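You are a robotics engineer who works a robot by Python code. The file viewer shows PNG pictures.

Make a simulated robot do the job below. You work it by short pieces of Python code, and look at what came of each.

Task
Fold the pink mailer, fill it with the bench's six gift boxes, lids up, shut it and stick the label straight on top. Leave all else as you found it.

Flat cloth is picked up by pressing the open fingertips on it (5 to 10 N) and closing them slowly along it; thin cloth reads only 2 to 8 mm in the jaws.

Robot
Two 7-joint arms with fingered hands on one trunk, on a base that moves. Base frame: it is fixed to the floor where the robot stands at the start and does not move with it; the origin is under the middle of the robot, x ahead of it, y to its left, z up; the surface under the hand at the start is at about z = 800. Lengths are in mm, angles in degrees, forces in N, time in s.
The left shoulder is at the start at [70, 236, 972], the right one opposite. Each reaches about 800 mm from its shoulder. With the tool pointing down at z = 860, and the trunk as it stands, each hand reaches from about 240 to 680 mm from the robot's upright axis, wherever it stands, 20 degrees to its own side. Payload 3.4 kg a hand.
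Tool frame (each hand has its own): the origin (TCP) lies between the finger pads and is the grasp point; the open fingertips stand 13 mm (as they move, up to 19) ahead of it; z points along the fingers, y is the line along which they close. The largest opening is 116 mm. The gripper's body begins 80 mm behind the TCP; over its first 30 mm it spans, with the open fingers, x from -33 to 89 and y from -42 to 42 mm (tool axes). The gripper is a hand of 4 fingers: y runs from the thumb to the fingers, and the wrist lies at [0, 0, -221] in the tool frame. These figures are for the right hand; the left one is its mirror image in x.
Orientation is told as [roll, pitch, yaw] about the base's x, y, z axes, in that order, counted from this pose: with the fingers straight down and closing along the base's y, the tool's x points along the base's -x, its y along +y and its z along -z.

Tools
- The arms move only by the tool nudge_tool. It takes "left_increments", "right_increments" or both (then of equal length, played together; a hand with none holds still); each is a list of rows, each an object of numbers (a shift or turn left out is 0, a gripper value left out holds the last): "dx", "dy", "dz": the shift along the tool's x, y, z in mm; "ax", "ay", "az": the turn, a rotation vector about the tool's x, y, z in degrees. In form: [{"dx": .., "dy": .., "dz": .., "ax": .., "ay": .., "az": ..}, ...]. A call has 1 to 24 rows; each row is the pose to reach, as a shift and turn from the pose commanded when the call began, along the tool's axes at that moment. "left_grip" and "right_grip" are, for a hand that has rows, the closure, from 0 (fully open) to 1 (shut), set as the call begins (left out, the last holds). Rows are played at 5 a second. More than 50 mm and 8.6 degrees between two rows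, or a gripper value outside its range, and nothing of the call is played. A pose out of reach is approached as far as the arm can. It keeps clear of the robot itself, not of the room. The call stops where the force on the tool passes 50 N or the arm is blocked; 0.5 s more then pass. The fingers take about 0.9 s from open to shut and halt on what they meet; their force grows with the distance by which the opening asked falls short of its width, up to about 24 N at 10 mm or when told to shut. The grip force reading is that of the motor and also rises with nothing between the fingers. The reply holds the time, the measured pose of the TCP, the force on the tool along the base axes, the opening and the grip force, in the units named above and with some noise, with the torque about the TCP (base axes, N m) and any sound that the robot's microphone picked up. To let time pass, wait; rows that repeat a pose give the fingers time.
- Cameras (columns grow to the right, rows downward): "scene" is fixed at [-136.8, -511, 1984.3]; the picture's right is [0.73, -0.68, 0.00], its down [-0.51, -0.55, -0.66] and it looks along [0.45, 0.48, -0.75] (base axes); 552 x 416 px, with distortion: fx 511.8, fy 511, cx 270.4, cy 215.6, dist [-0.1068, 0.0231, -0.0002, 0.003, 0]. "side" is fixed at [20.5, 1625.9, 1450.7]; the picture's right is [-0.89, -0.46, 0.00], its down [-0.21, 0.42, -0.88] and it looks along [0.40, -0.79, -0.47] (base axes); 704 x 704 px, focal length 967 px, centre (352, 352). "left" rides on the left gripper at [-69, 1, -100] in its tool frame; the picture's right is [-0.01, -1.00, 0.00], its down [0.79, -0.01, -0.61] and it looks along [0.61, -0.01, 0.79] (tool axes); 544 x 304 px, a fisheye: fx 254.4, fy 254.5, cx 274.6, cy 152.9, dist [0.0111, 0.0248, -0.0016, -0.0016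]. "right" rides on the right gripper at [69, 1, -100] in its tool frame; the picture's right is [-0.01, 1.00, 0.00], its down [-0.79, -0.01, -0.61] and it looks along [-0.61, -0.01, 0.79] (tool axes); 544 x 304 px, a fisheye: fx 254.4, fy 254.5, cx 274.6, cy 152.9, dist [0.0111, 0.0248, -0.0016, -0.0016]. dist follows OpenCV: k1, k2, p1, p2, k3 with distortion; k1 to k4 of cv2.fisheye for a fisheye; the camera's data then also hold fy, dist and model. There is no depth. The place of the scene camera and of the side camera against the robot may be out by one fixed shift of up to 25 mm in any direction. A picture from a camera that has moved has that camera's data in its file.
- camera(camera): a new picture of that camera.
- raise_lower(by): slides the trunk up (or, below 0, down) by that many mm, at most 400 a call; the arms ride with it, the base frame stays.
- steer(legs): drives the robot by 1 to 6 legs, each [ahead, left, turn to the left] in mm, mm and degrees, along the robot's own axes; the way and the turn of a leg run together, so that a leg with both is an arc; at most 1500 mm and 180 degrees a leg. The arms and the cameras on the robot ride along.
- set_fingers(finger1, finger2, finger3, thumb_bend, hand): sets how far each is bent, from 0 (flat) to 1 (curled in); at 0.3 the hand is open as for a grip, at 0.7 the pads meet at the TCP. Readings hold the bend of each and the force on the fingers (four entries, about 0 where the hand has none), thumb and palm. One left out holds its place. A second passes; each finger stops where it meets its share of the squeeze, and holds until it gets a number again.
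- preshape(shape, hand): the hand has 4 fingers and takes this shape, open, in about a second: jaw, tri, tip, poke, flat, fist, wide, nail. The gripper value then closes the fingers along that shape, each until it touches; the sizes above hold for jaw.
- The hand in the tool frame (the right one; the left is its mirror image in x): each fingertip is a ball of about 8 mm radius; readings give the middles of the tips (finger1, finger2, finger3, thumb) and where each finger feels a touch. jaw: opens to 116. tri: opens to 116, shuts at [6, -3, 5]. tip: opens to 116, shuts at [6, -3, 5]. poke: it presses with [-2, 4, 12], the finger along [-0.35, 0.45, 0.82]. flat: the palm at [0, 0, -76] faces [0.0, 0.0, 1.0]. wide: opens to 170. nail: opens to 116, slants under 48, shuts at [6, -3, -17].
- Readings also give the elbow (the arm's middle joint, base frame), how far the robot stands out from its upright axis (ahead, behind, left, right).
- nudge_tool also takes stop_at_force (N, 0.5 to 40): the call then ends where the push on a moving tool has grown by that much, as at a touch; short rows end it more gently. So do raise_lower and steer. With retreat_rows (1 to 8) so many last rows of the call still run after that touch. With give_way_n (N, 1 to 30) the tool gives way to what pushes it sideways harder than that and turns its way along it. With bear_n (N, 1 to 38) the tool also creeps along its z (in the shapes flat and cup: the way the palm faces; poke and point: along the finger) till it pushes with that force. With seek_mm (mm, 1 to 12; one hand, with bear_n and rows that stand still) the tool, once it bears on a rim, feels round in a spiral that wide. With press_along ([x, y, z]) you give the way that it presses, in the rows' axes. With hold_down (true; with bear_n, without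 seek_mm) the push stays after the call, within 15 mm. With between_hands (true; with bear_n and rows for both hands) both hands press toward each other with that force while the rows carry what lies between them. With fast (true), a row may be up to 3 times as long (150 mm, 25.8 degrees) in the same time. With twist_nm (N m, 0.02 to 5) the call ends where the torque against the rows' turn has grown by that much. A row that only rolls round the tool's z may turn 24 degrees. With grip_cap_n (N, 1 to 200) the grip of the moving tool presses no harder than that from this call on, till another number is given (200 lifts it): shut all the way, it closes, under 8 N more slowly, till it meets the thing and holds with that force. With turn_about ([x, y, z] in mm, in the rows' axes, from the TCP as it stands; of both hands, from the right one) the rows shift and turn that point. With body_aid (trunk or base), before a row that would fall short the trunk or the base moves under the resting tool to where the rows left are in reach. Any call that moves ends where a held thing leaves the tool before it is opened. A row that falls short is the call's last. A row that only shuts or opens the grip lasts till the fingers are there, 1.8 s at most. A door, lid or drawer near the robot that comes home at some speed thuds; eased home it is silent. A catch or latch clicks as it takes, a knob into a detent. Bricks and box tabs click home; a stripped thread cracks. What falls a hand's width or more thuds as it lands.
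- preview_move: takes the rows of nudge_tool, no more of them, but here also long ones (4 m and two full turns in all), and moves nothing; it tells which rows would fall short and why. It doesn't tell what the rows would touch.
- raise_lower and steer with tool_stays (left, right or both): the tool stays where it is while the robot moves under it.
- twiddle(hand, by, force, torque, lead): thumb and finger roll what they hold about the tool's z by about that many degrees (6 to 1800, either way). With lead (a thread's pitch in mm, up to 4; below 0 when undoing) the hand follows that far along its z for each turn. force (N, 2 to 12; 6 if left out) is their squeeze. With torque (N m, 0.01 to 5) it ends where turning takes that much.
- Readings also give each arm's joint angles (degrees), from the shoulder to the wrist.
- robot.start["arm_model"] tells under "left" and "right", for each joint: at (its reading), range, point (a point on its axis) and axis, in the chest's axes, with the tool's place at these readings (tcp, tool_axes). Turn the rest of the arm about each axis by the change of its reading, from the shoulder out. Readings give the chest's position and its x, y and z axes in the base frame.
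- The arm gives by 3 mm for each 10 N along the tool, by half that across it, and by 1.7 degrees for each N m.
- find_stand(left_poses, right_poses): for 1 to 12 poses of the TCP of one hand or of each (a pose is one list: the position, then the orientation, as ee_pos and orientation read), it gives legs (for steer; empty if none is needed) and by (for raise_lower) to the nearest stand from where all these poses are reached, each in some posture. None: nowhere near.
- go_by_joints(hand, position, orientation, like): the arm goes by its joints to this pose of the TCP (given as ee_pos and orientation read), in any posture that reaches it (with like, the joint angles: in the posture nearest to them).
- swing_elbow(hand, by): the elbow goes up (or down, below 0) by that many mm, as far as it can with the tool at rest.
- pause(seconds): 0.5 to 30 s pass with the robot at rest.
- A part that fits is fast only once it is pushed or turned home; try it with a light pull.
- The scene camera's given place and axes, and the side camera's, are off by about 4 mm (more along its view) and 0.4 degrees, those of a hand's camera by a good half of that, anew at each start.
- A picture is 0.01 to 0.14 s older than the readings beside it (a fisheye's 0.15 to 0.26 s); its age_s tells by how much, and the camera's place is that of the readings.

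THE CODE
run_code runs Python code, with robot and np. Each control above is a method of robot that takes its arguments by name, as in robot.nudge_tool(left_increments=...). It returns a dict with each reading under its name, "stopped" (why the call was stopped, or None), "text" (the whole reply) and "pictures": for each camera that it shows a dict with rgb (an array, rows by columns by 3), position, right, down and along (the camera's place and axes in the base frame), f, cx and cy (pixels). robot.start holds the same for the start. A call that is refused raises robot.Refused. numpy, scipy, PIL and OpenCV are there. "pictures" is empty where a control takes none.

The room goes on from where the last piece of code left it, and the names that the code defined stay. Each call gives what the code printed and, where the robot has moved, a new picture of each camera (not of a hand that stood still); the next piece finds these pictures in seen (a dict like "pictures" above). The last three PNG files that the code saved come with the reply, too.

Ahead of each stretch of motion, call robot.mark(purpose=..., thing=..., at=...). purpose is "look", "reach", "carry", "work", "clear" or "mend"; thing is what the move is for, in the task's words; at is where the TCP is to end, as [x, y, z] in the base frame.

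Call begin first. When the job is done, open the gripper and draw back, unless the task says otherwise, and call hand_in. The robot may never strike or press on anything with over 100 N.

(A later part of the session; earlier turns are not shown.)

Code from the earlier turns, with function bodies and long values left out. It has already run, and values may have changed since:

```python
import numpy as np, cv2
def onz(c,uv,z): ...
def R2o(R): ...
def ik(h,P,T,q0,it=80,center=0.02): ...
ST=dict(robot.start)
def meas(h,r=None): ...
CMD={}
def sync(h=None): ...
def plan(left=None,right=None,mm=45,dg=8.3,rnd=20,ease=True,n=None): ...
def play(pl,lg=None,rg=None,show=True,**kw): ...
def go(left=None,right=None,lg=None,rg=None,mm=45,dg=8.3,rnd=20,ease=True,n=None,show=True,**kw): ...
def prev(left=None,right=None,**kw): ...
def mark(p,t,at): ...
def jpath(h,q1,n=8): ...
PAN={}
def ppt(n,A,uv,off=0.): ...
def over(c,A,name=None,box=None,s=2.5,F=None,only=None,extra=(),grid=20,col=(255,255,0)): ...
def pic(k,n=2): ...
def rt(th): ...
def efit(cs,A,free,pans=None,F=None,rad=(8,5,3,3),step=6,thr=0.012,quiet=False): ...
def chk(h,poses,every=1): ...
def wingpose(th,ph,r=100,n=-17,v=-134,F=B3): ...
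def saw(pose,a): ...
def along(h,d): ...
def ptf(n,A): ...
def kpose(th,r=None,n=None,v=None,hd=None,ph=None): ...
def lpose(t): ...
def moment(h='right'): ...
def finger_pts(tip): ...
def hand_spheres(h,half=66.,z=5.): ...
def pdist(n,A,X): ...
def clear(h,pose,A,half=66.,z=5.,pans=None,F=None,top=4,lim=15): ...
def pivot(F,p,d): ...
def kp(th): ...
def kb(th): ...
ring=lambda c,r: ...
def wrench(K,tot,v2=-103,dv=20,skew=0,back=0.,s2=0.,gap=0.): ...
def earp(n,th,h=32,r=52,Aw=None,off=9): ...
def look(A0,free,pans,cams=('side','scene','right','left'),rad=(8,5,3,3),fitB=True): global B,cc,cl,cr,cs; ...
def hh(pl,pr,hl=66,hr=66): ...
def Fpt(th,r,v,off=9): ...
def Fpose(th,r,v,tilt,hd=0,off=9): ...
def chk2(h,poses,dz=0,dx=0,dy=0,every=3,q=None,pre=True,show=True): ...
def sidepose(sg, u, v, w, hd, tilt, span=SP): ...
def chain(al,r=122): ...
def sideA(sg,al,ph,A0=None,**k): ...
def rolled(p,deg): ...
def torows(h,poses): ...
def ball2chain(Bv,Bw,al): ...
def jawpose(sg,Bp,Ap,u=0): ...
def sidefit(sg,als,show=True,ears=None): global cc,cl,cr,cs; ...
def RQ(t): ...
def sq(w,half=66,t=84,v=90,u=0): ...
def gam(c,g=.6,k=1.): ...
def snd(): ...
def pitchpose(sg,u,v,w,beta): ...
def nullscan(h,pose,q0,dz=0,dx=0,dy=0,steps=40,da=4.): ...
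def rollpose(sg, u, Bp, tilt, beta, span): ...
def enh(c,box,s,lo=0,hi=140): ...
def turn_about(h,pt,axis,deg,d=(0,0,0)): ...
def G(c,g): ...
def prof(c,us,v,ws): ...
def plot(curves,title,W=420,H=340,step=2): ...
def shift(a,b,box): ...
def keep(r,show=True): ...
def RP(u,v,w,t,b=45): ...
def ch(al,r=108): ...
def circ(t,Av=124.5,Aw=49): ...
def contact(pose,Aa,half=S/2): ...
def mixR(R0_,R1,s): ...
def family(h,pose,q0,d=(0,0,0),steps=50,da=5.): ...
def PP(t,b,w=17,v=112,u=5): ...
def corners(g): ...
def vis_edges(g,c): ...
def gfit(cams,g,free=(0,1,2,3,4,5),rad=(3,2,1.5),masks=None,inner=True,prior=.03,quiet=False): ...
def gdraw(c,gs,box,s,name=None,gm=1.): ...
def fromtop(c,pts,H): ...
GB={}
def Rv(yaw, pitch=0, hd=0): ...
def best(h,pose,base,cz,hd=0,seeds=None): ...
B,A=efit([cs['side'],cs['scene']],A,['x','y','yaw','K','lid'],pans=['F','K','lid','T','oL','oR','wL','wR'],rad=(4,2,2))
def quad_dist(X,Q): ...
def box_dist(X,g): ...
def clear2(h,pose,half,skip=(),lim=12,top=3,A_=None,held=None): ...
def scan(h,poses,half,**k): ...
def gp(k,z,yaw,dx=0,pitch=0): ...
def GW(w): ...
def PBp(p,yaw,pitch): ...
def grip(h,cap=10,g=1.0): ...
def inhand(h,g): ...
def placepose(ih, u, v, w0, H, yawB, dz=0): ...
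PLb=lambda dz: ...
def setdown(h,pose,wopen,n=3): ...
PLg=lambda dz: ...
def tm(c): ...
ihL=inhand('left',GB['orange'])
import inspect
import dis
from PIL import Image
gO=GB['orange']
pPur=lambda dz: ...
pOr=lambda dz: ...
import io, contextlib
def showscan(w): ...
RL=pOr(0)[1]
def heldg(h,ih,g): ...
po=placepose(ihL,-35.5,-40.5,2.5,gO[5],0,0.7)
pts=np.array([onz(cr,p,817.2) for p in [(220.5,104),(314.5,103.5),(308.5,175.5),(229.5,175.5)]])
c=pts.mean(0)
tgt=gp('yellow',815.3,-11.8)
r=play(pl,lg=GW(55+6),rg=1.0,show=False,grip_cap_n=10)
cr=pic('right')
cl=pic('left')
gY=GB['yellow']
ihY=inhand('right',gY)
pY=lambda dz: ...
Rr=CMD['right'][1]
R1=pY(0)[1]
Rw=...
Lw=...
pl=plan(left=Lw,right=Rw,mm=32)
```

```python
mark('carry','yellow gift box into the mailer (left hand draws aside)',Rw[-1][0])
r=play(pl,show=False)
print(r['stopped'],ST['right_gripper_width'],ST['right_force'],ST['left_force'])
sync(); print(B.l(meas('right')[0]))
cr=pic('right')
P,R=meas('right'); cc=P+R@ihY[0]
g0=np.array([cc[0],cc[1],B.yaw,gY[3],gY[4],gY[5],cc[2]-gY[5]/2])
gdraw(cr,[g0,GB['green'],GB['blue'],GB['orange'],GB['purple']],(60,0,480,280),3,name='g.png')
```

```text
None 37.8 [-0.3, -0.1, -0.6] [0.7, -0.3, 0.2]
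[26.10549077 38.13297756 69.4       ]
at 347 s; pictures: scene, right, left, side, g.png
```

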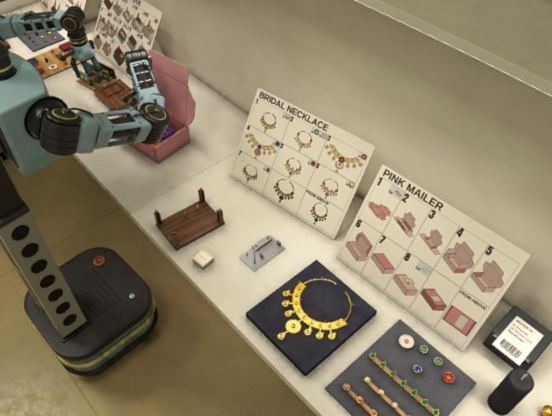

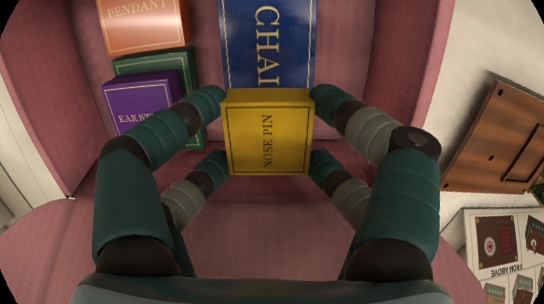

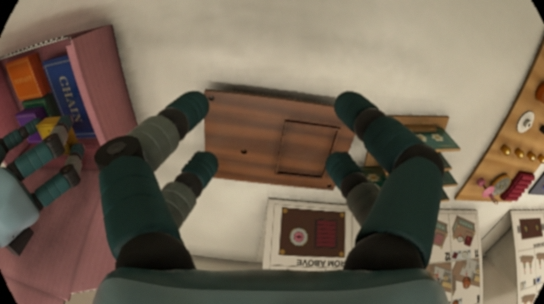

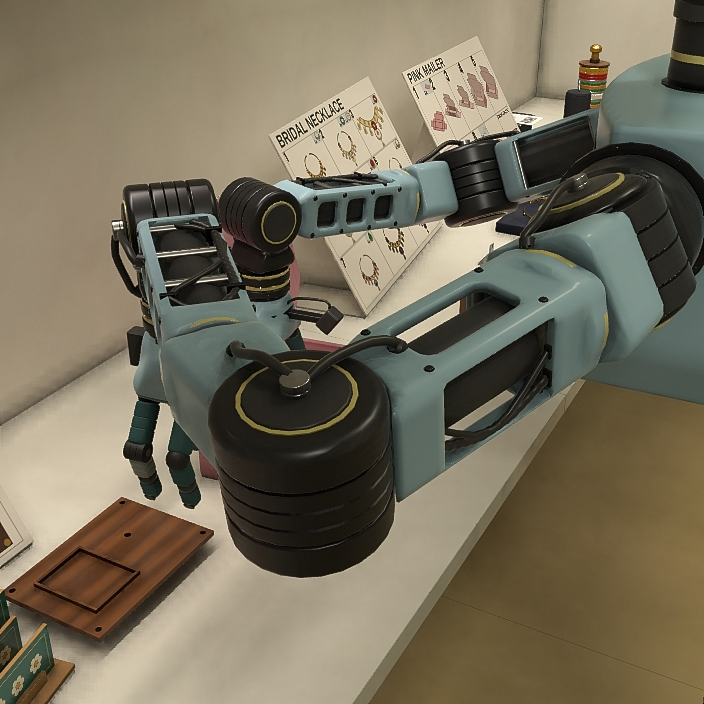

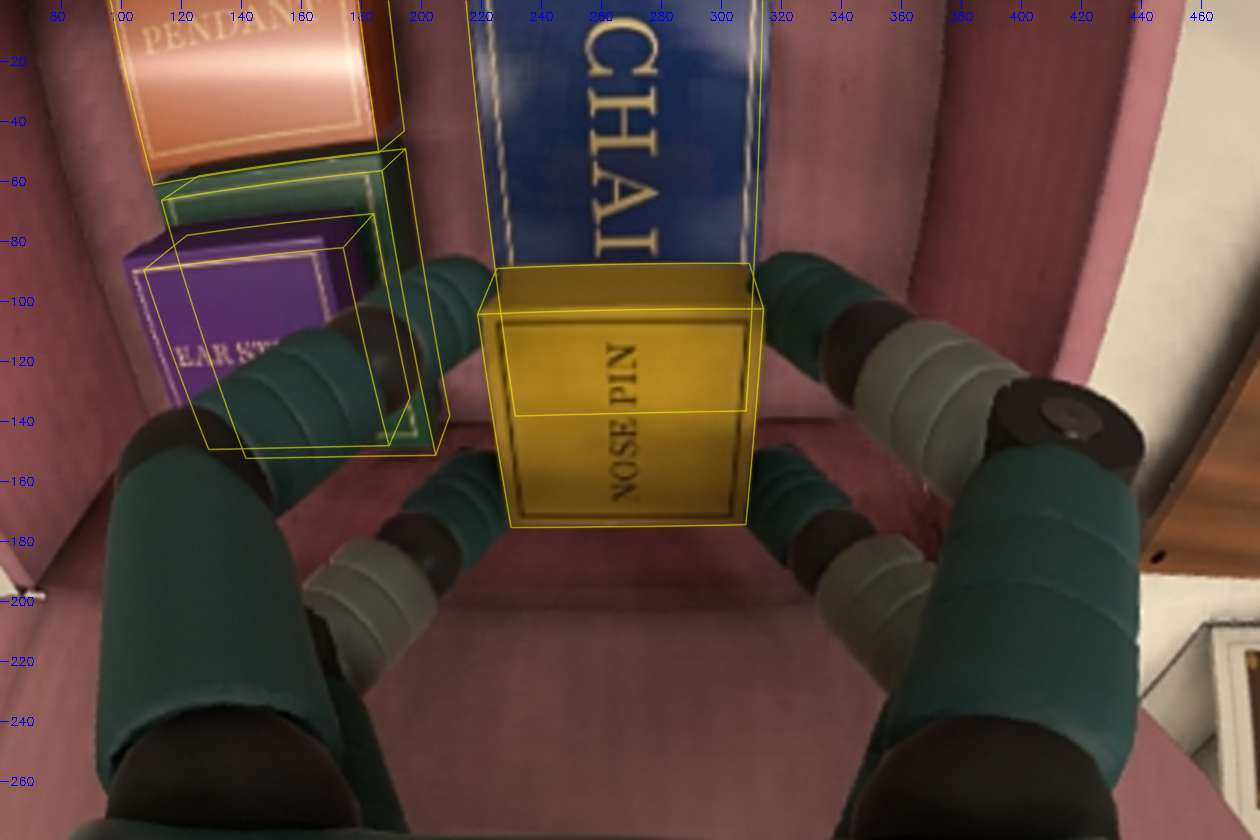

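```python
mark('carry','yellow gift box onto the blue one',pY(0.7)[0])
setdown('right',pY(0.7),42+12)
GB['yellow']=np.r_[B.w(np.array([27,37,0.]))[:2],B.yaw,gY[3:6],820.2]
GB['purple'][:2]=B.w(np.array([28.5,-42,0.]))[:2]
Rr=CMD['right'][1]
Rw=[(CMD['right'][0]+[-2,0,45],Rr),(B.w(np.array([10,10,108.])),Rr),(B.w(np.array([-40,-170,118.])),Rr),(np.array([380,330,918.]),Rv(6)),(np.array([325,240,895.]),Rv(6)),gp('cream',862,6)]
showscan(scan('right',Rw+[gp('cream',815,6)],29,skip=('cream','yellow'),lim=20))
chk2('right',Rw+[gp('cream',815,6)],every=1)
cr=pic('right'); Image.fromarray(cr['rgb']).resize((1088,608),Image.LANCZOS).save('h.png')
```

```text
down [27.9 36.1 38.9] F [0.4, 0.2, -0.2] None
  open 54.0 [0.0, 0.0, 0.1, 0.1, 0.0, 0.0] [0.1, 0.2, -0.6]
{'lid': (12.9, 'bbox', 0), 'iL': (19.1, 'f2_5', 0), 'sL': (19.1, 'f2_5', 0), 'post': (9.8, 'f1_7', 6)}
0 [ 78   7 -89  77  78 -87 -25] err 0.0 marg 28 elbow [-125. -228.  325.] wrist [ 26.  36. 306.]
1 [ 82  14 -90  88  82 -88 -22] err 0.0 marg 27 elbow [-127. -262.  345.] wrist [ 10.  10. 329.]
2 [ 83  52 -90 116  84 -87 -32] err 0.0 marg 28 elbow [-222. -414.  360.] wrist [ -40. -170.  339.]
3 [ 77 112 -89 128  87 -79 -79] err 0.0 marg 16 elbow [-490. -456.  400.] wrist [-192. -429.  339.]
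4 [  71  123  -92  118   91  -70 -100] err 0.0 marg 24 elbow [-532. -433.  422.] wrist [-258. -512.  316.]
5 [  66  120  -95  115   90  -62 -100] err 0.0 marg 27 elbow [-520. -439.  427.] wrist [-263. -518.  283.]
6 [ 60 115 -98 111  89 -52 -98] err 0.0 marg 32 elbow [-494. -452.  423.] wrist [-263. -518.  236.]
at 349 s; pictures: scene, right, side, h.png
```

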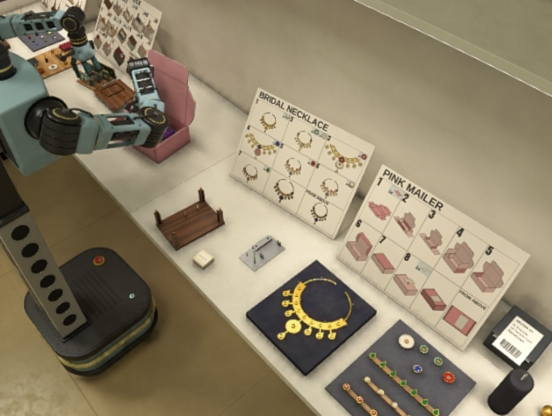

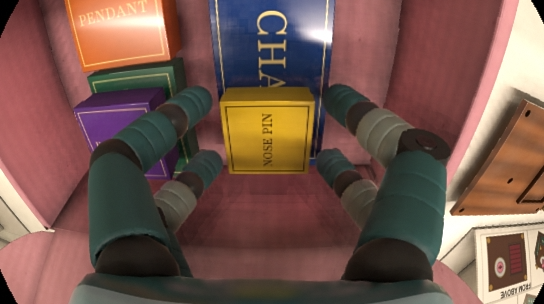

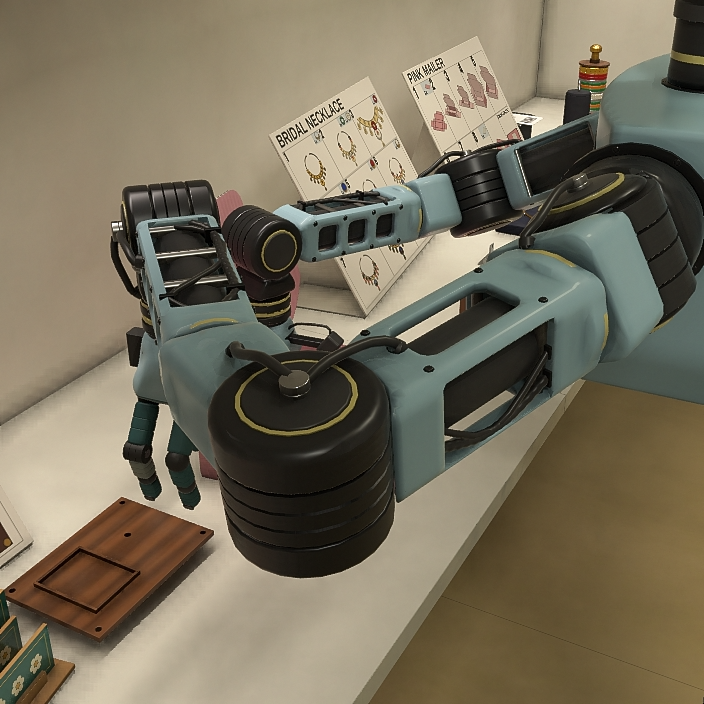

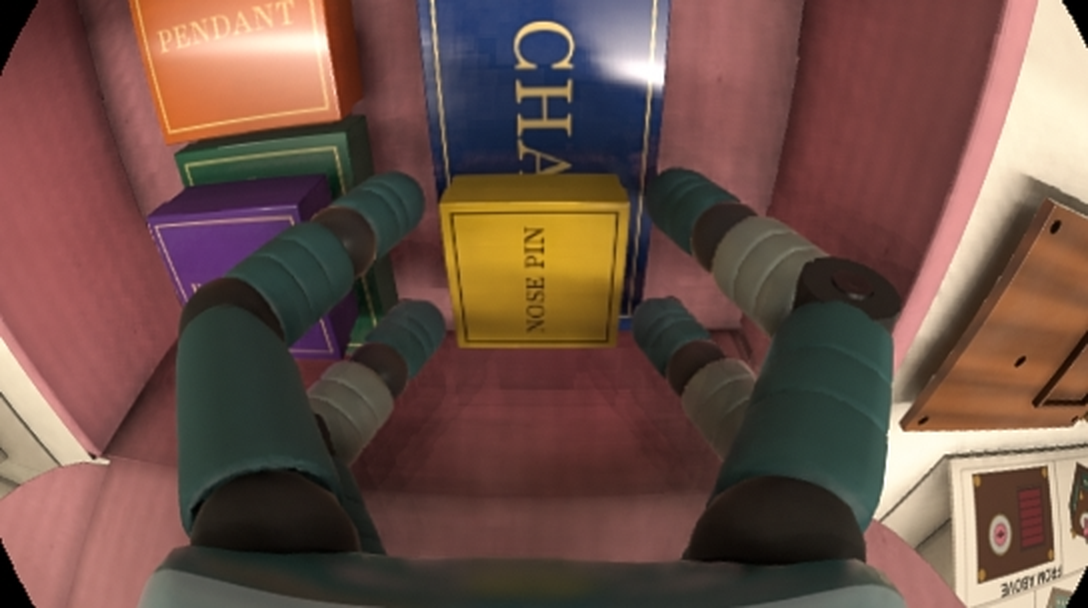

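```python
Rw=[(CMD['right'][0]+[-2,0,45],Rr),(B.w(np.array([10,10,108.])),Rr),(B.w(np.array([-40,-170,118.])),Rr),(np.array([380,330,920.]),Rv(6)),(np.array([327,240,897.]),Rv(6)),gp('cream',866,6)]
prev(right=Rw)
mark('reach','cream gift box',Rw[-1][0])
r=go(right=Rw,mm=34,show=False)
sync('right'); print(r['stopped'],meas('right')[0],ST['right_joint angles'])
cr=pic('right')
gdraw(cr,[GB['cream']],(130,0,544,230),3,name='g.png')
```

```text
17 rows; every row is in reach
right fingertips at the last pose, as now bent (base frame): [[298.0, 266.0, 859.0], [335.0, 270.0, 859.0], [343.0, 201.0, 860.0], [305.0, 197.0, 860.0]]
None [319.7 232.9 863.7] [47.2, 120.5, -83.6, 115.3, 97.5, -53.4, -101.2]
at 355 s; pictures: scene, right, side, g.png
```

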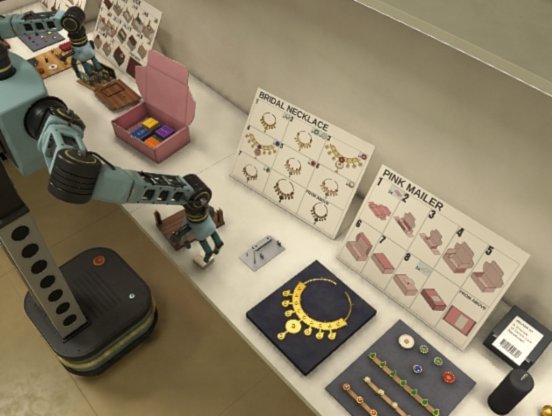

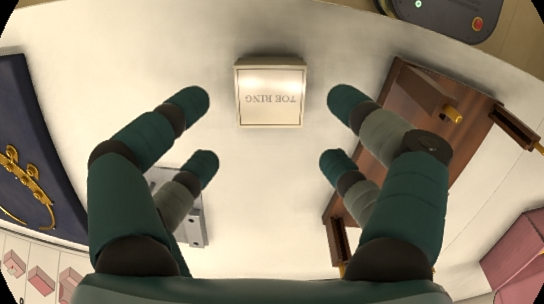

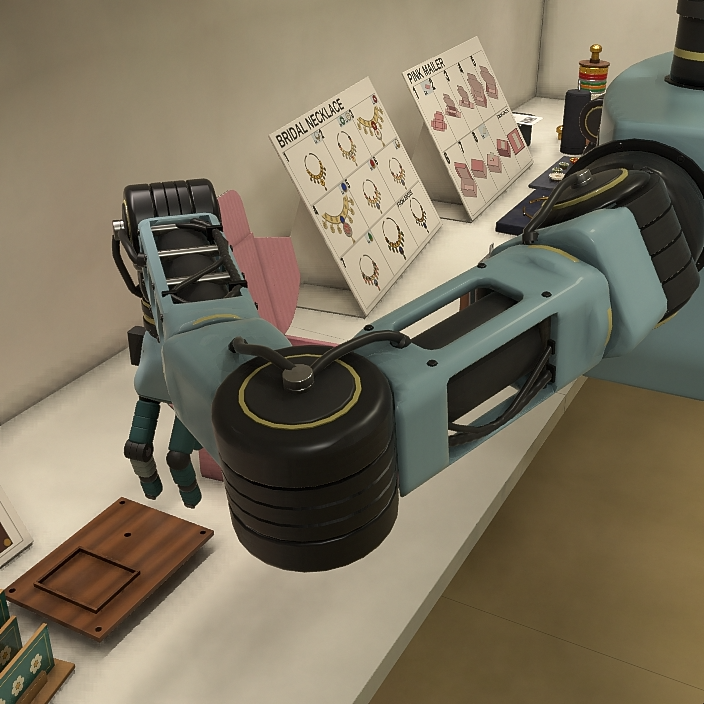

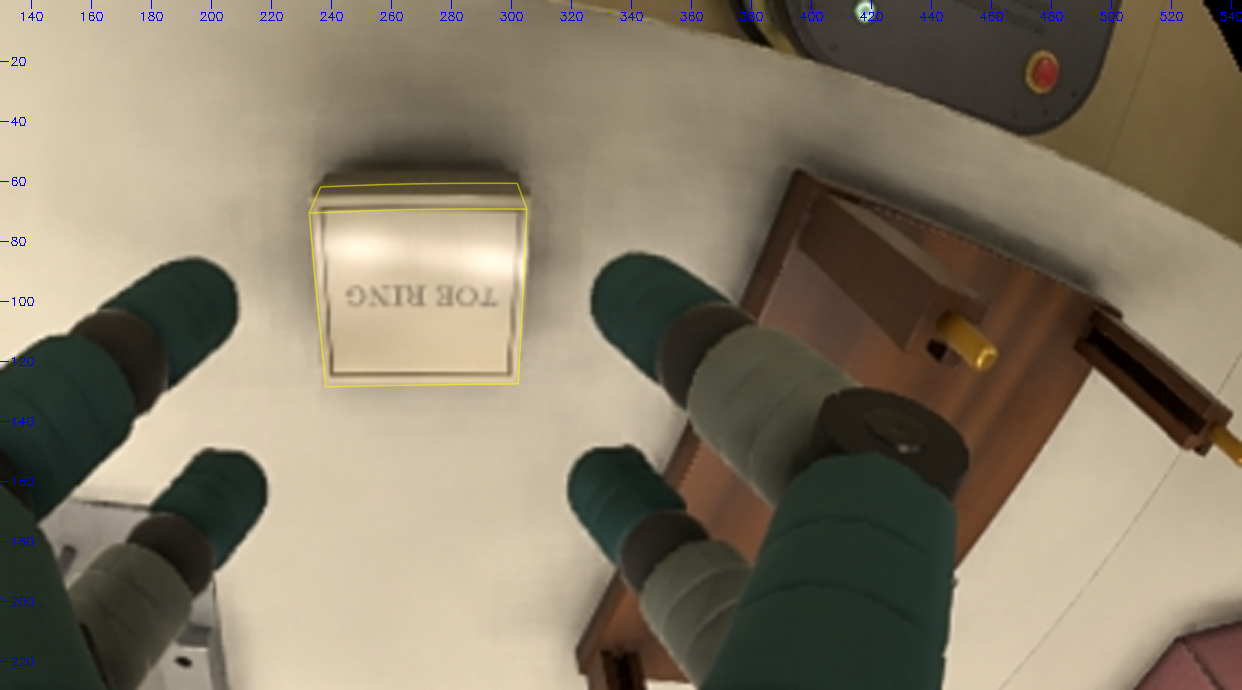

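```python
pts=np.array([onz(cr,p,817.2) for p in [(233.5,64.5),(306.3,63.7),(302.7,127),(237.7,127.7)]]); c=pts.mean(0); e=pts[1]-pts[0]; f=pts[2]-pts[3]
print(c,np.linalg.norm(e),np.linalg.norm(f),np.linalg.norm(pts[3]-pts[0]),np.degrees(np.arctan2((e+f)[1],(e+f)[0]))-90)
print('post top',[onz(cr,(458,118),z).round(1) for z in (868,874,880)],'post base',onz(cr,(400,72),808),onz(cr,(396,57),808), 'edge',onz(cr,(380,100),808), onz(cr,(433,117),862))
GB['cream']=np.array([c[0]+0.5,c[1],5.7,42,42,17.2])
print(clear2('right',gp('cream',815.3,5.7),28,skip=('cream',),lim=30))
```

```text
[319.10746927 233.54899267 817.2       ] 43.408732695605075 44.27843337821026 44.691573351018434 5.703964662472089
post top [array([293.6, 328.5, 868. ]), array([291. , 322.3, 874. ]), array([288.4, 316.1, 880. ])] post base [292.876743  320.4778521 808.       ] [283.08734508 314.1464136  808.        ] edge [316.10728661 311.69070888 808.        ] [298.27004952 317.08844003 862.        ]
[(9.9, 'post', 'f1_7')]
at 355 s; pictures: none, as the robot has not moved
```

```python
tg=gp('cream',815.5,5.7)
mark('reach','cream gift box',tg[0])
r=go(right=[tg],n=4,show=False); sync('right'); print(r['stopped'],meas('right')[0],ST['right_force'],ST['right_finger forces'])
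cr=pic('right')
gdraw(cr,[GB['cream']],(170,50,380,200),5,name='g.png')
```

```text
None [319.2 234.3 816.3] [0.0, -0.3, 0.2] [0.0, 0.0, 0.0, 0.1, 0.0, 0.0]
at 356 s; pictures: scene, right, side, g.png
```

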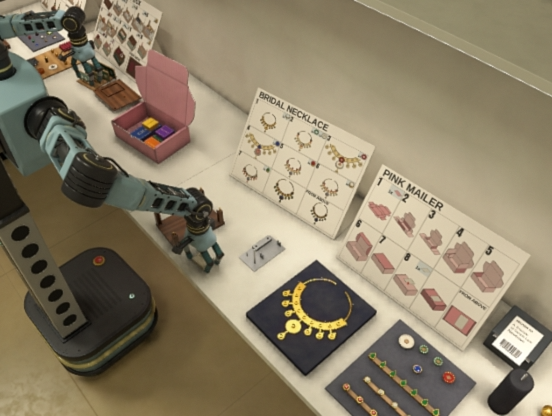

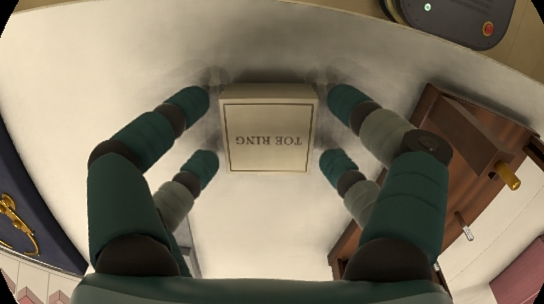

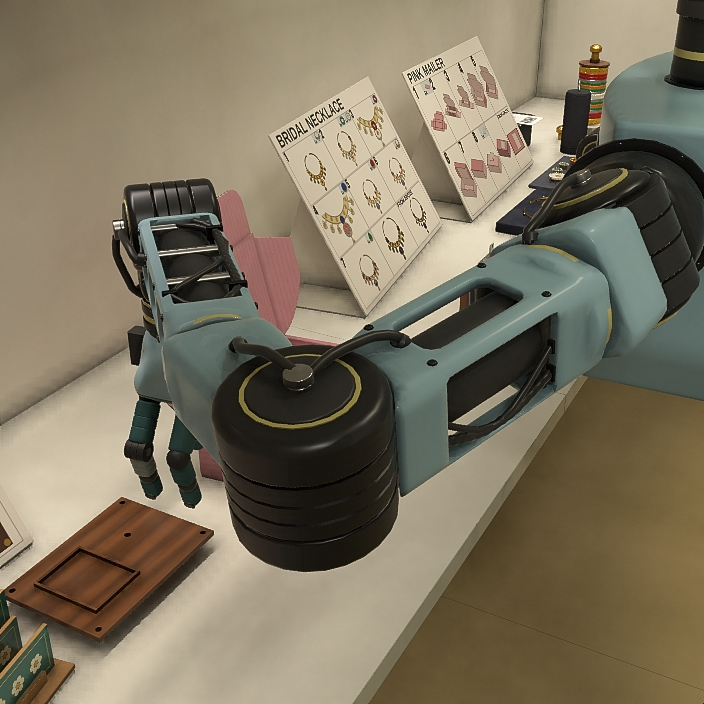

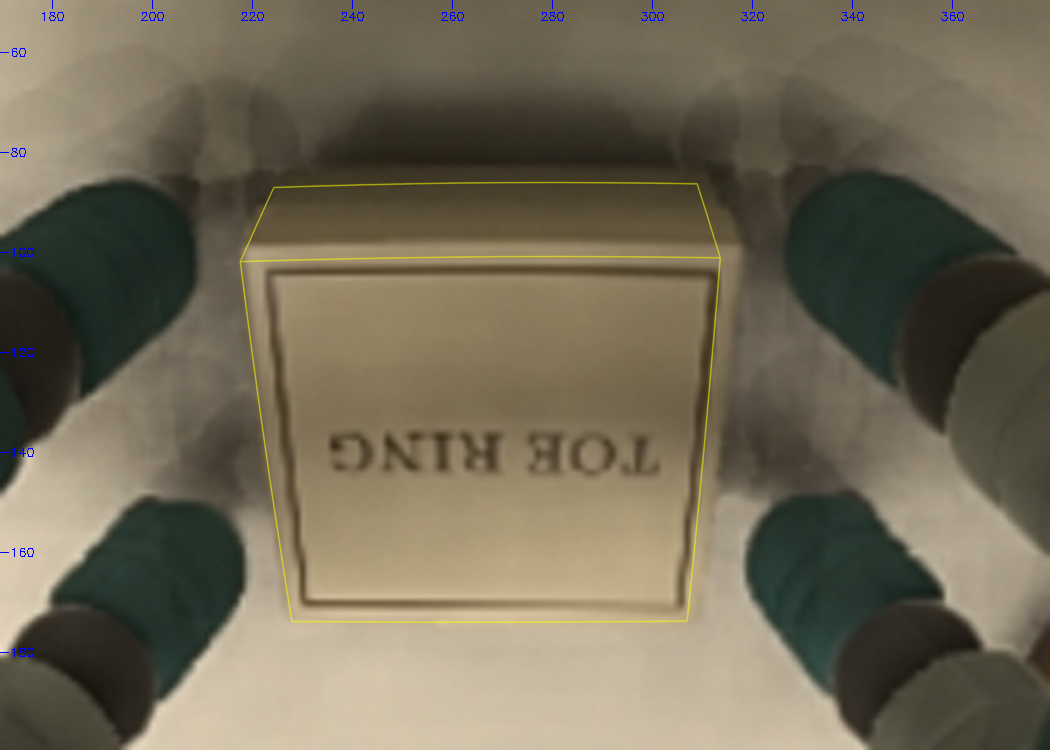

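```python
GB['cream']=np.array([318.9,234.4,5.7,43.5,43.5,17.7]); gC=GB['cream']
mark('work','grip the cream gift box',CMD['right'][0])
grip('right',10)
sync('right'); ihC=inhand('right',gC); print(ihC[0])
pC=lambda dz: placepose(ihC,-22,37,20.2,gC[5],0,dz)
Rr=CMD['right'][1]; R1=pC(0)[1]
Rw=[(CMD['right'][0]+[1,-1,50],Rr),(np.array([330,245,908.]),Rr),(np.array([385,335,925.]),Rr),(B.w(np.array([-45,-170,120.])),R1),(B.w(np.array([-28,-40,110.])),R1),(B.w(np.array([-23,30,100.])),R1),pC(36)]
showscan(scan('right',Rw+[pC(0.7)],22,held=(44,44,18,7.5),skip=('cream',),lim=15))
if 38<ST['right_gripper_width']<44 and min(ST['right_finger forces'][:3])>2:
    mark('carry','cream gift box into the mailer',Rw[-1][0])
    r=go(right=Rw,mm=34,show=False); sync('right'); print(r['stopped'],B.l(meas('right')[0]),ST['right_gripper_width'])
    cr=pic('right'); P,R=meas('right'); cc=P+R@ihC[0]
    g0=np.array([cc[0],cc[1],B.yaw,gC[3],gC[4],gC[5],cc[2]-gC[5]/2])
    gdraw(cr,[g0,GB['yellow'],GB['blue'],GB['orange'],GB['purple']],(60,0,480,280),3,name='g.png')
```

```text
grip right w 39.2 [8.3, 7.9, 7.9, 0.0, 8.2, 0.0] [[18.8, 28.8, 5.2], [-19.1, 27.2, 5.0], [-19.9, -26.9, 3.3], [18.8, -26.6, 4.5]] F [-0.7, 0.2, -0.6]
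[0.24494266 0.05806845 7.6517404 ]
{'post': (13.0, 'f1_7', 0), 'yellow': (0.5, 'f3_0', 7), 'iL': (8.8, 'f2_7', 7), 'sL': (14.8, 'f2_7', 7), 'blue': (0.5, 'held', 7)}
None [-18.19040001  36.53483465  74.1       ] 39.8
at 363 s; pictures: scene, right, side, g.png
```

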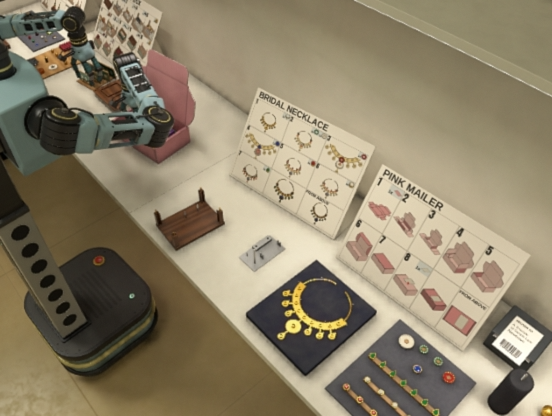

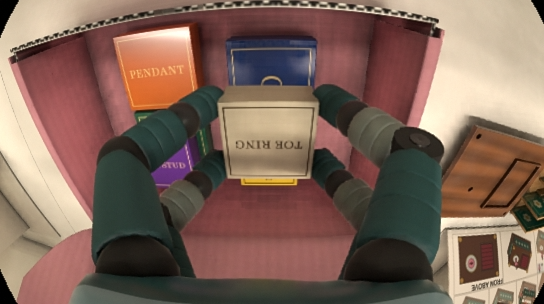

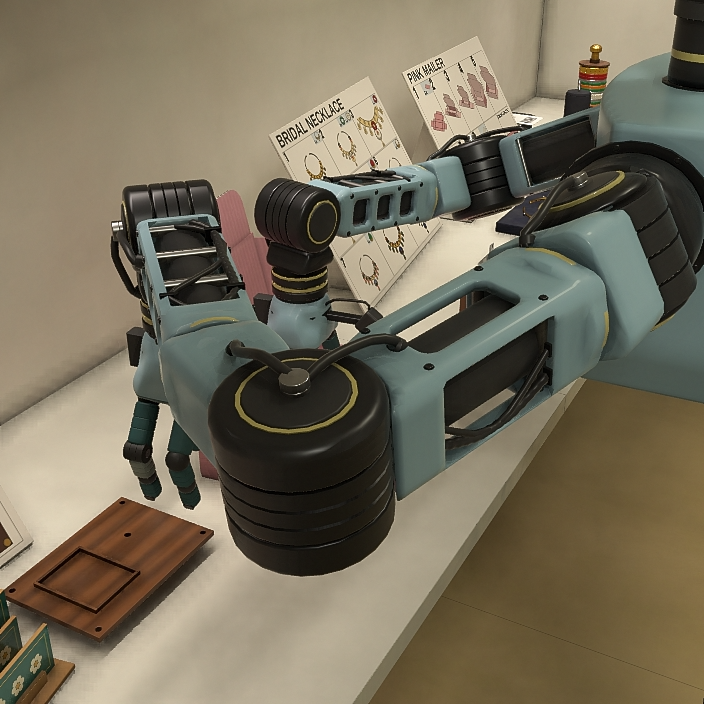

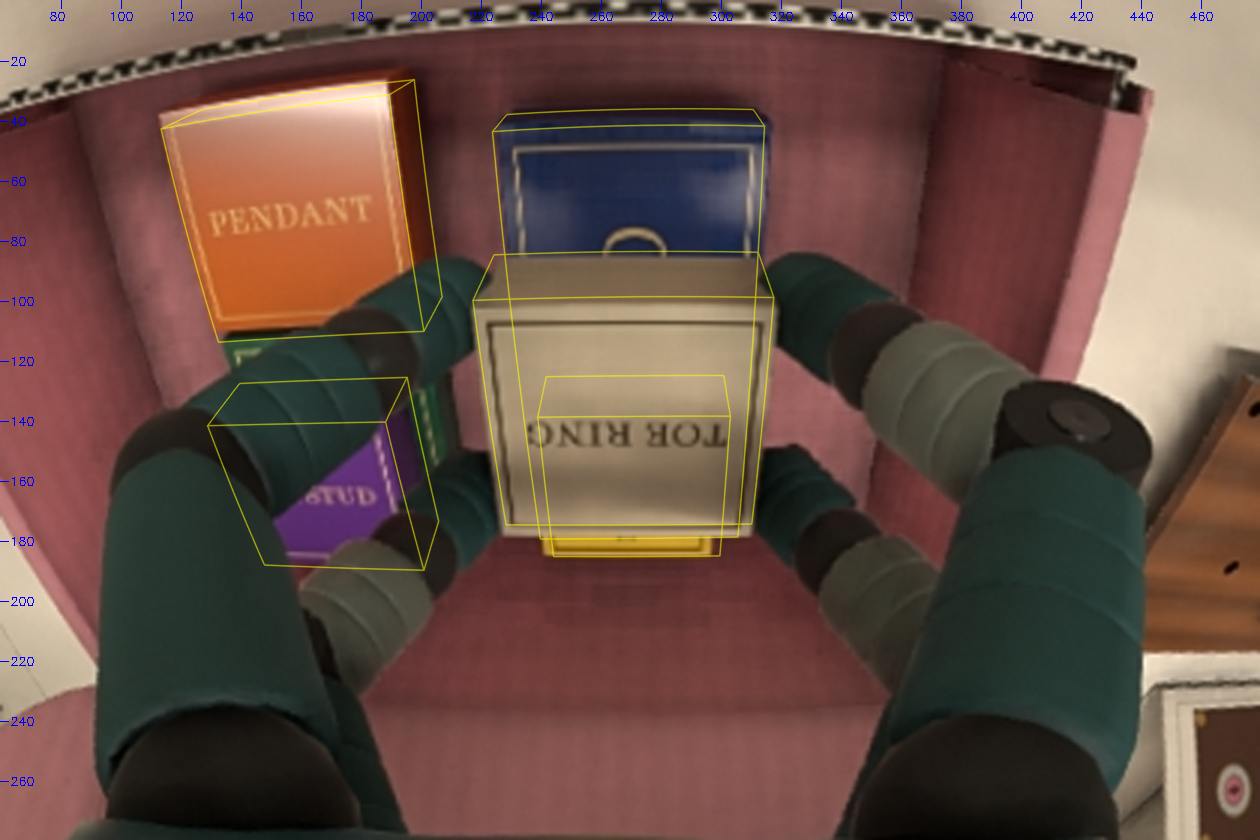

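```python
pc=placepose(ihC,-25,37,20.2,gC[5],0,0.3)
mark('carry','cream gift box onto the blue one',pc[0])
setdown('right',pc,44+12)
GB['cream']=np.r_[B.w(np.array([-23,37,0.]))[:2],B.yaw,gC[3:6],820.2]
cr=pic('right'); Image.fromarray(cr['rgb']).resize((1088,608),Image.LANCZOS).save('h.png')
for k,v in PAN.items(): print(k,v)
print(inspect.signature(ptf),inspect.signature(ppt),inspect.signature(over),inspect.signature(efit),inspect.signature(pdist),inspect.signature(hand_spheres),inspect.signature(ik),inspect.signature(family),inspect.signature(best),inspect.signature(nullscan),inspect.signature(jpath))
```

```text
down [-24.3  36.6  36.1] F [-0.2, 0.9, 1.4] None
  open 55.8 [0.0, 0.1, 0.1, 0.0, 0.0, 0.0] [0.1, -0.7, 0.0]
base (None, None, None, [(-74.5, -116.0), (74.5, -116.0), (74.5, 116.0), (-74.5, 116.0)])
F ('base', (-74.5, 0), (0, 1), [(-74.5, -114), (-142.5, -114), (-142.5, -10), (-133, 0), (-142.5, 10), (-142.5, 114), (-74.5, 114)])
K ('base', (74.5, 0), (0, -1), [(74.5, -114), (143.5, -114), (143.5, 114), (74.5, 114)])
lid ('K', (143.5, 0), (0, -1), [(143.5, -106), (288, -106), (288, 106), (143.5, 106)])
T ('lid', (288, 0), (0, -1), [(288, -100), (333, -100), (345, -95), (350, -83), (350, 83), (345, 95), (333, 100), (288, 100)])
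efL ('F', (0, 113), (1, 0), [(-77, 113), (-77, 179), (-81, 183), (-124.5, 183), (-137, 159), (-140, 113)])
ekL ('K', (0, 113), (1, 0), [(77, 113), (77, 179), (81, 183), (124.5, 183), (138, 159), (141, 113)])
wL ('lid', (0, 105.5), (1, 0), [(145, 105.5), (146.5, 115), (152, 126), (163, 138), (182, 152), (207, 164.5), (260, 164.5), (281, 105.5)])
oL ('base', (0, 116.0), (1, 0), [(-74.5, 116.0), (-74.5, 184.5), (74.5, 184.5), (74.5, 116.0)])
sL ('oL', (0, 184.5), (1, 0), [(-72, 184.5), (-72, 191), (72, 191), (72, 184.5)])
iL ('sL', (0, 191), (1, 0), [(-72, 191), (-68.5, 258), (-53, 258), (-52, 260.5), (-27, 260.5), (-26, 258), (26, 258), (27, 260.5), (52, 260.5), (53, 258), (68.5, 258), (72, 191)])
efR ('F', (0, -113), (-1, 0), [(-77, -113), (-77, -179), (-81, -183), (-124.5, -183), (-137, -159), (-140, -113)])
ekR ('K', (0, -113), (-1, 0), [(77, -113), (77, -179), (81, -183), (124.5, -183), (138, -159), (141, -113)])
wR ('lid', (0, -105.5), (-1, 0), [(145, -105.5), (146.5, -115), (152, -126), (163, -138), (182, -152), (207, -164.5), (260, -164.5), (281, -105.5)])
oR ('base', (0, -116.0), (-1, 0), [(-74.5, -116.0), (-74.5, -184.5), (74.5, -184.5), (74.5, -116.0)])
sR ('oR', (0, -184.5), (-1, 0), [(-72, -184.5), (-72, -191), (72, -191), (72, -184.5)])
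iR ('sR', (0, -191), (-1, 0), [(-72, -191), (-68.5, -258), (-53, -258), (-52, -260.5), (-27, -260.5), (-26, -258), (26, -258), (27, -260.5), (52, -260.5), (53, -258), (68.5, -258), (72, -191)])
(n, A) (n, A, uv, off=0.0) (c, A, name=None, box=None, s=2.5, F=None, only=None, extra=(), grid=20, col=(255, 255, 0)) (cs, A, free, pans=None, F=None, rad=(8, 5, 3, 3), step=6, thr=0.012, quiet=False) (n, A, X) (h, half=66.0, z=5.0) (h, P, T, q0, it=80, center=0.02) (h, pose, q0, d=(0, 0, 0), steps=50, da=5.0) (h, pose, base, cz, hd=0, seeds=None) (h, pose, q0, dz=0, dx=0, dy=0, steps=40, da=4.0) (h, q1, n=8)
at 366 s; pictures: scene, right, side, h.png
```

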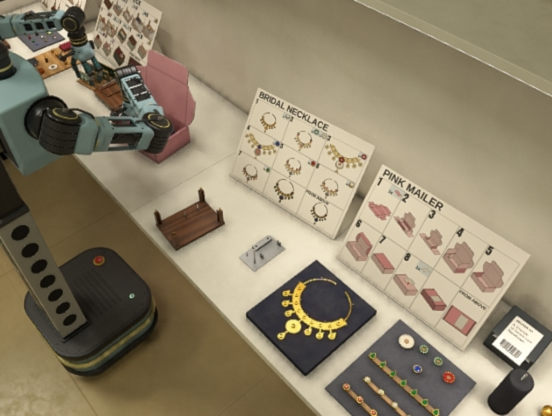

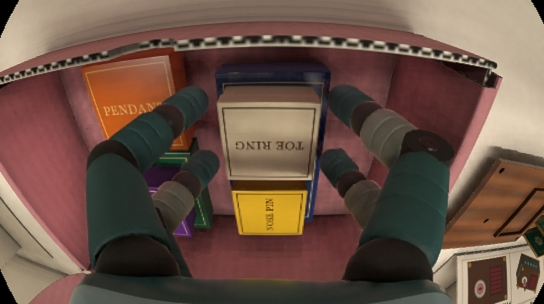

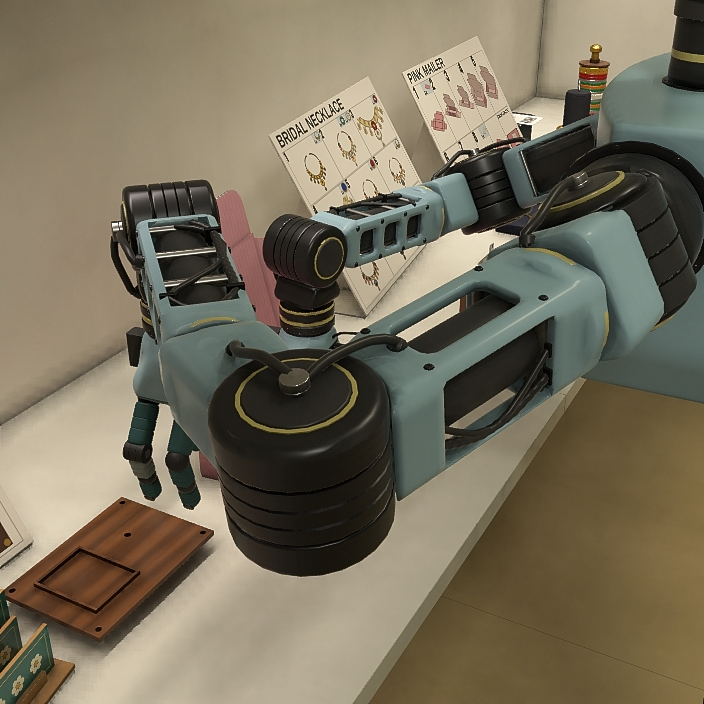

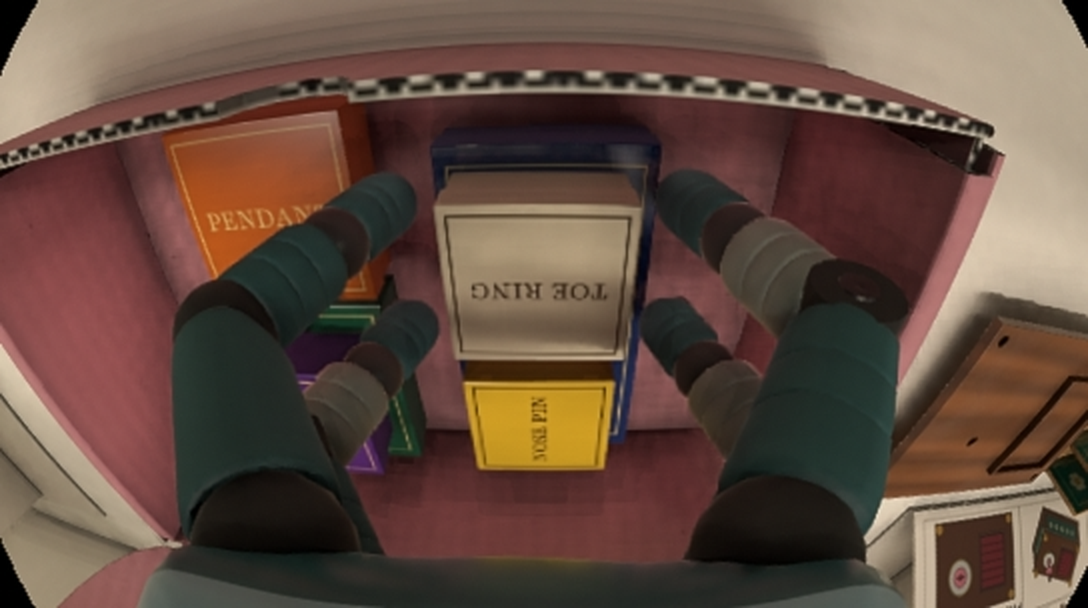

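```python
print(ptf('lid',A)); print(ppt('lid',A,[(143.5,0),(288,0)]), ppt('T',A,[(350,0)]))
Sx,N=hand_spheres('right',8)
for n,s in zip(N,Sx): 
    if not n.startswith(('f2','f3','th')): print(n,np.round(s,1),end='; ')
print()
print([(round(j['range'][0]),round(j['range'][1])) for j in robot.start['arm_model']['right']['joints']] if 'joints' in robot.start['arm_model']['right'] else robot.start['arm_model']['right'])
print({k:v for k,v in ST.items() if 'chest' in k or 'trunk' in k or 'robot' in k or 'joint' in k})
s=io.StringIO()
with contextlib.redirect_stdout(s): dis.dis(chk2)
import re
print(' ; '.join(' '.join(l.split()[-2:]) for l in s.getvalue().split('\n') if l.strip() and re.search(r'\(.*\)',l))[:2500])
```

```text
(array([[ 0.2298781 ,  0.        , -0.97321943],
       [ 0.        ,  1.        ,  0.        ],
       [ 0.97321943,  0.        ,  0.2298781 ]]), array([ 43.81134169,   0.        , -69.8996015 ]))
[[ 75.82562965   0.          69.98726481]
 [109.04301515   0.         210.61747245]] [[122.2923002    0.         271.18525634]]
f1_0 [19.  8.  5.  8.]; f1_1 [19.  12.8  0.3  8.2]; f1_2 [19.  17.6 -4.4  8.4]; f1_3 [19.  22.4 -9.1  8.6]; f1_4 [ 19.   27.1 -13.8   8.9]; f1_5 [ 19.   31.9 -18.6   9.1]; f1_6 [ 19.   36.7 -23.3   9.3]; f1_7 [ 19.   41.5 -28.   11. ]; f1_8 [ 19.   39.1 -36.6  10.5]; f1_9 [ 19.   36.7 -45.3  10.5]; f1_10 [ 19.   34.2 -54.   10.5]; f1_11 [ 19.   31.8 -62.7  10.5]; f1_12 [ 19.   29.4 -71.3  10.5]; f1_13 [ 19.   27.  -80.   10.5]; body [-23. -32. -86.  10.]; body [ -23.  -32. -100.   10.]; body [ -23.  -32. -115.   10.]; body [-23. -11. -86.  10.]; body [ -23.  -11. -100.   10.]; body [ -23.  -11. -115.   10.]; body [-23.  11. -86.  10.]; body [ -23.   11. -100.   10.]; body [ -23.   11. -115.   10.]; body [-23.  32. -86.  10.]; body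 [ -23.   32. -100.   10.]; body [ -23.   32. -115.   10.]; body [  0. -32. -86.  10.]; body [   0.  -32. -100.   10.]; body [   0.  -32. -115.   10.]; body [  0. -11. -86.  10.]; body [   0.  -11. -100.   10.]; body [   0.  -11. -115.   10.]; body [  0.  11. -86.  10.]; body [   0.   11. -100.   10.]; body [   0.   11. -115.   10.]; body [  0.  32. -86.  10.]; body [   0.   32. -100.   10.]; body [   0.   32. -115.   10.]; body [ 23. -32. -86.  10.]; body [  23.  -32. -100.   10.]; body [  23.  -32. -115.   10.]; body [ 23. -11. -86.  10.]; body [  23.  -11. -100.   10.]; body [  23.  -11. -115.   10.]; body [ 23.  11. -86.  10.]; body [  23.   11. -100.   10.]; body [  23.   11. -115.   10.]; body [ 23.  32. -86.  10.]; body [  23.   32. -100.   10.]; body [  23.   32. -115.   10.]; ring [   0.    0. -135.   38.]; ring [   0.    0. -160.   38.]; ring [   0.    0. -185.   38.]; wrist [   0.    0. -221.   52.]; cam [  72.    0. -104.   20.]; cam [  45.    0. -108.    9.]; bbox [-43.   0. -97.  12.]; bbox [ -43.    0. -113.   12.]; 
{'at': [126.82, -15.22, -104.33, 24.03, -52.96, 112.59, 132.26], 'range': [[-66.0, 170.0], [-23.0, 147.0], [-147.0, 147.0], [2.0, 144.0], [-164.0, 164.0], [-115.0, 115.0], [-172.0, 172.0]], 'point': [[67.8, -171.0, -0.1], [67.8, -237.9, -0.2], [131.1, -216.4, 47.4], [277.2, -139.5, 148.6], [353.8, -100.8, 202.2], [494.6, 27.2, 282.2], [494.8, 27.3, 227.2]], 'axis': [[0.0, -1.0, -0.0018], [0.6011, 0.0015, -0.7992], [0.7711, 0.2615, 0.5805], [-0.6344, 0.2375, 0.7357], [0.682, 0.6199, 0.388], [-0.6726, 0.74, 0.0], [0.0031, 0.0029, -1.0]], 'slides': [False, False, False, False, False, False, False], 'tcp': [495.3, 27.8, 60.8], 'tool_axes': [[-1.0, -0.0001, -0.0031], [-0.0001, 1.0, 0.0029], [0.0031, 0.0029, -1.0]]}
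{'left_joint angles': [61.8, 73.0, -61.5, 123.0, 84.0, -95.5, -37.5], 'right_joint angles': [59.7, 9.5, -78.8, 88.5, 60.1, -94.3, -20.6], 'trunk travel left (down, up)': [-691.0, 249.0], 'robot x, y, heading': [77.9, 767.3, 1.6], 'chest position': [80.1, 770.1, 1183.9], 'chest axes': [[0.9997, 0.025, -0.0025], [-0.025, 0.9997, -0.0013], [0.0024, 0.0014, 1.0]], "right joints allow a turn about the tool's z of": [220.0, -150.0], "left joints allow a turn about the tool's z of": [130.0, -210.0]}
0 (np) ; + NULL|self) ; 6 (q) ; (to L1) ; 4 (ST) ; 0 (h) ; ('_joint angles') ; 0 (+) ; (to L2) ; 6 (q) ; 6 (float) ; 6 (q) ; 0 (np) ; + NULL|self) ; (dx, dy) ; 2 (dz) ; 6 (float) ; 9 (d) ; 7 (pre) ; (to L5) ; 8 (CMD) ; 0 (h) ; (P, R) ; 0 (np) ; + NULL|self) ; 2 (0) ; 3 (1) ; 4 (6) ; 3 (1) ; 0 (None) ; (to L4) ; 12 (s) ; + NULL) ; 0 (h) ; + NULL) ; (P, d) ; 12 (s) ; 5 (*) ; 10 (-) ; 11 (R) ; 6 (q) ; 6 (INTRINSIC_LIST_TO_TUPLE) ; 5 (25) ; 6 (0.01) ; (('it', 'center')) ; (q, e) ; 14 (m) ; (to L3) ; ((0, 999)) ; 15 (worst) ; + NULL) ; 1 (poses) ; (to L9) ; 16 (i) ; (P, R) ; + NULL) ; 0 (h) ; + NULL) ; (P, d) ; 10 (-) ; 11 (R) ; 6 (q) ; 6 (INTRINSIC_LIST_TO_TUPLE) ; 5 (25) ; 6 (0.01) ; (('it', 'center')) ; (q, e) ; 14 (m) ; + NULL) ; 15 (worst) ; 2 (0) ; + NULL) ; 13 (e) ; 3 (1) ; + NULL) ; 15 (worst) ; 3 (1) ; + NULL) ; 14 (m) ; 15 (worst) ; 8 (show) ; (to L7) ; (to L6) ; 16 (i) ; 5 (every) ; 6 (%) ; 2 (0) ; 88 (bool(==)) ; (to L8) ; 16 (i) ; + NULL) ; 1 (poses) ; 3 (1) ; 10 (-) ; 88 (bool(==)) ; (to L8) ; (to L6) ; + NULL) ; (h, q) ; 9 (2) ; 9 (d) ; 0 (+) ; 17 (pts) ; + NULL) ; 16 (i) ; 6 (q) ; + NULL|self) ; + NULL|self) ; 32 (int) ; 10 ('err') ; + NULL) ; 13 (e) ; 3 (1) ; 11 ('marg') ; + NULL) ; 14 (m) ; 12 ('elbow') ; 34 (B) ; + NULL|self) ; 17 (pts) ; 13 (3) ; + NULL|self) ; 14 ('wrist')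 ; 34 (B) ; + NULL|self) ; 17 (pts) ; 15 (5) ; + NULL|self) ; (to L6) ; (worst, q)
at 366 s; pictures: none, as the robot has not moved
```

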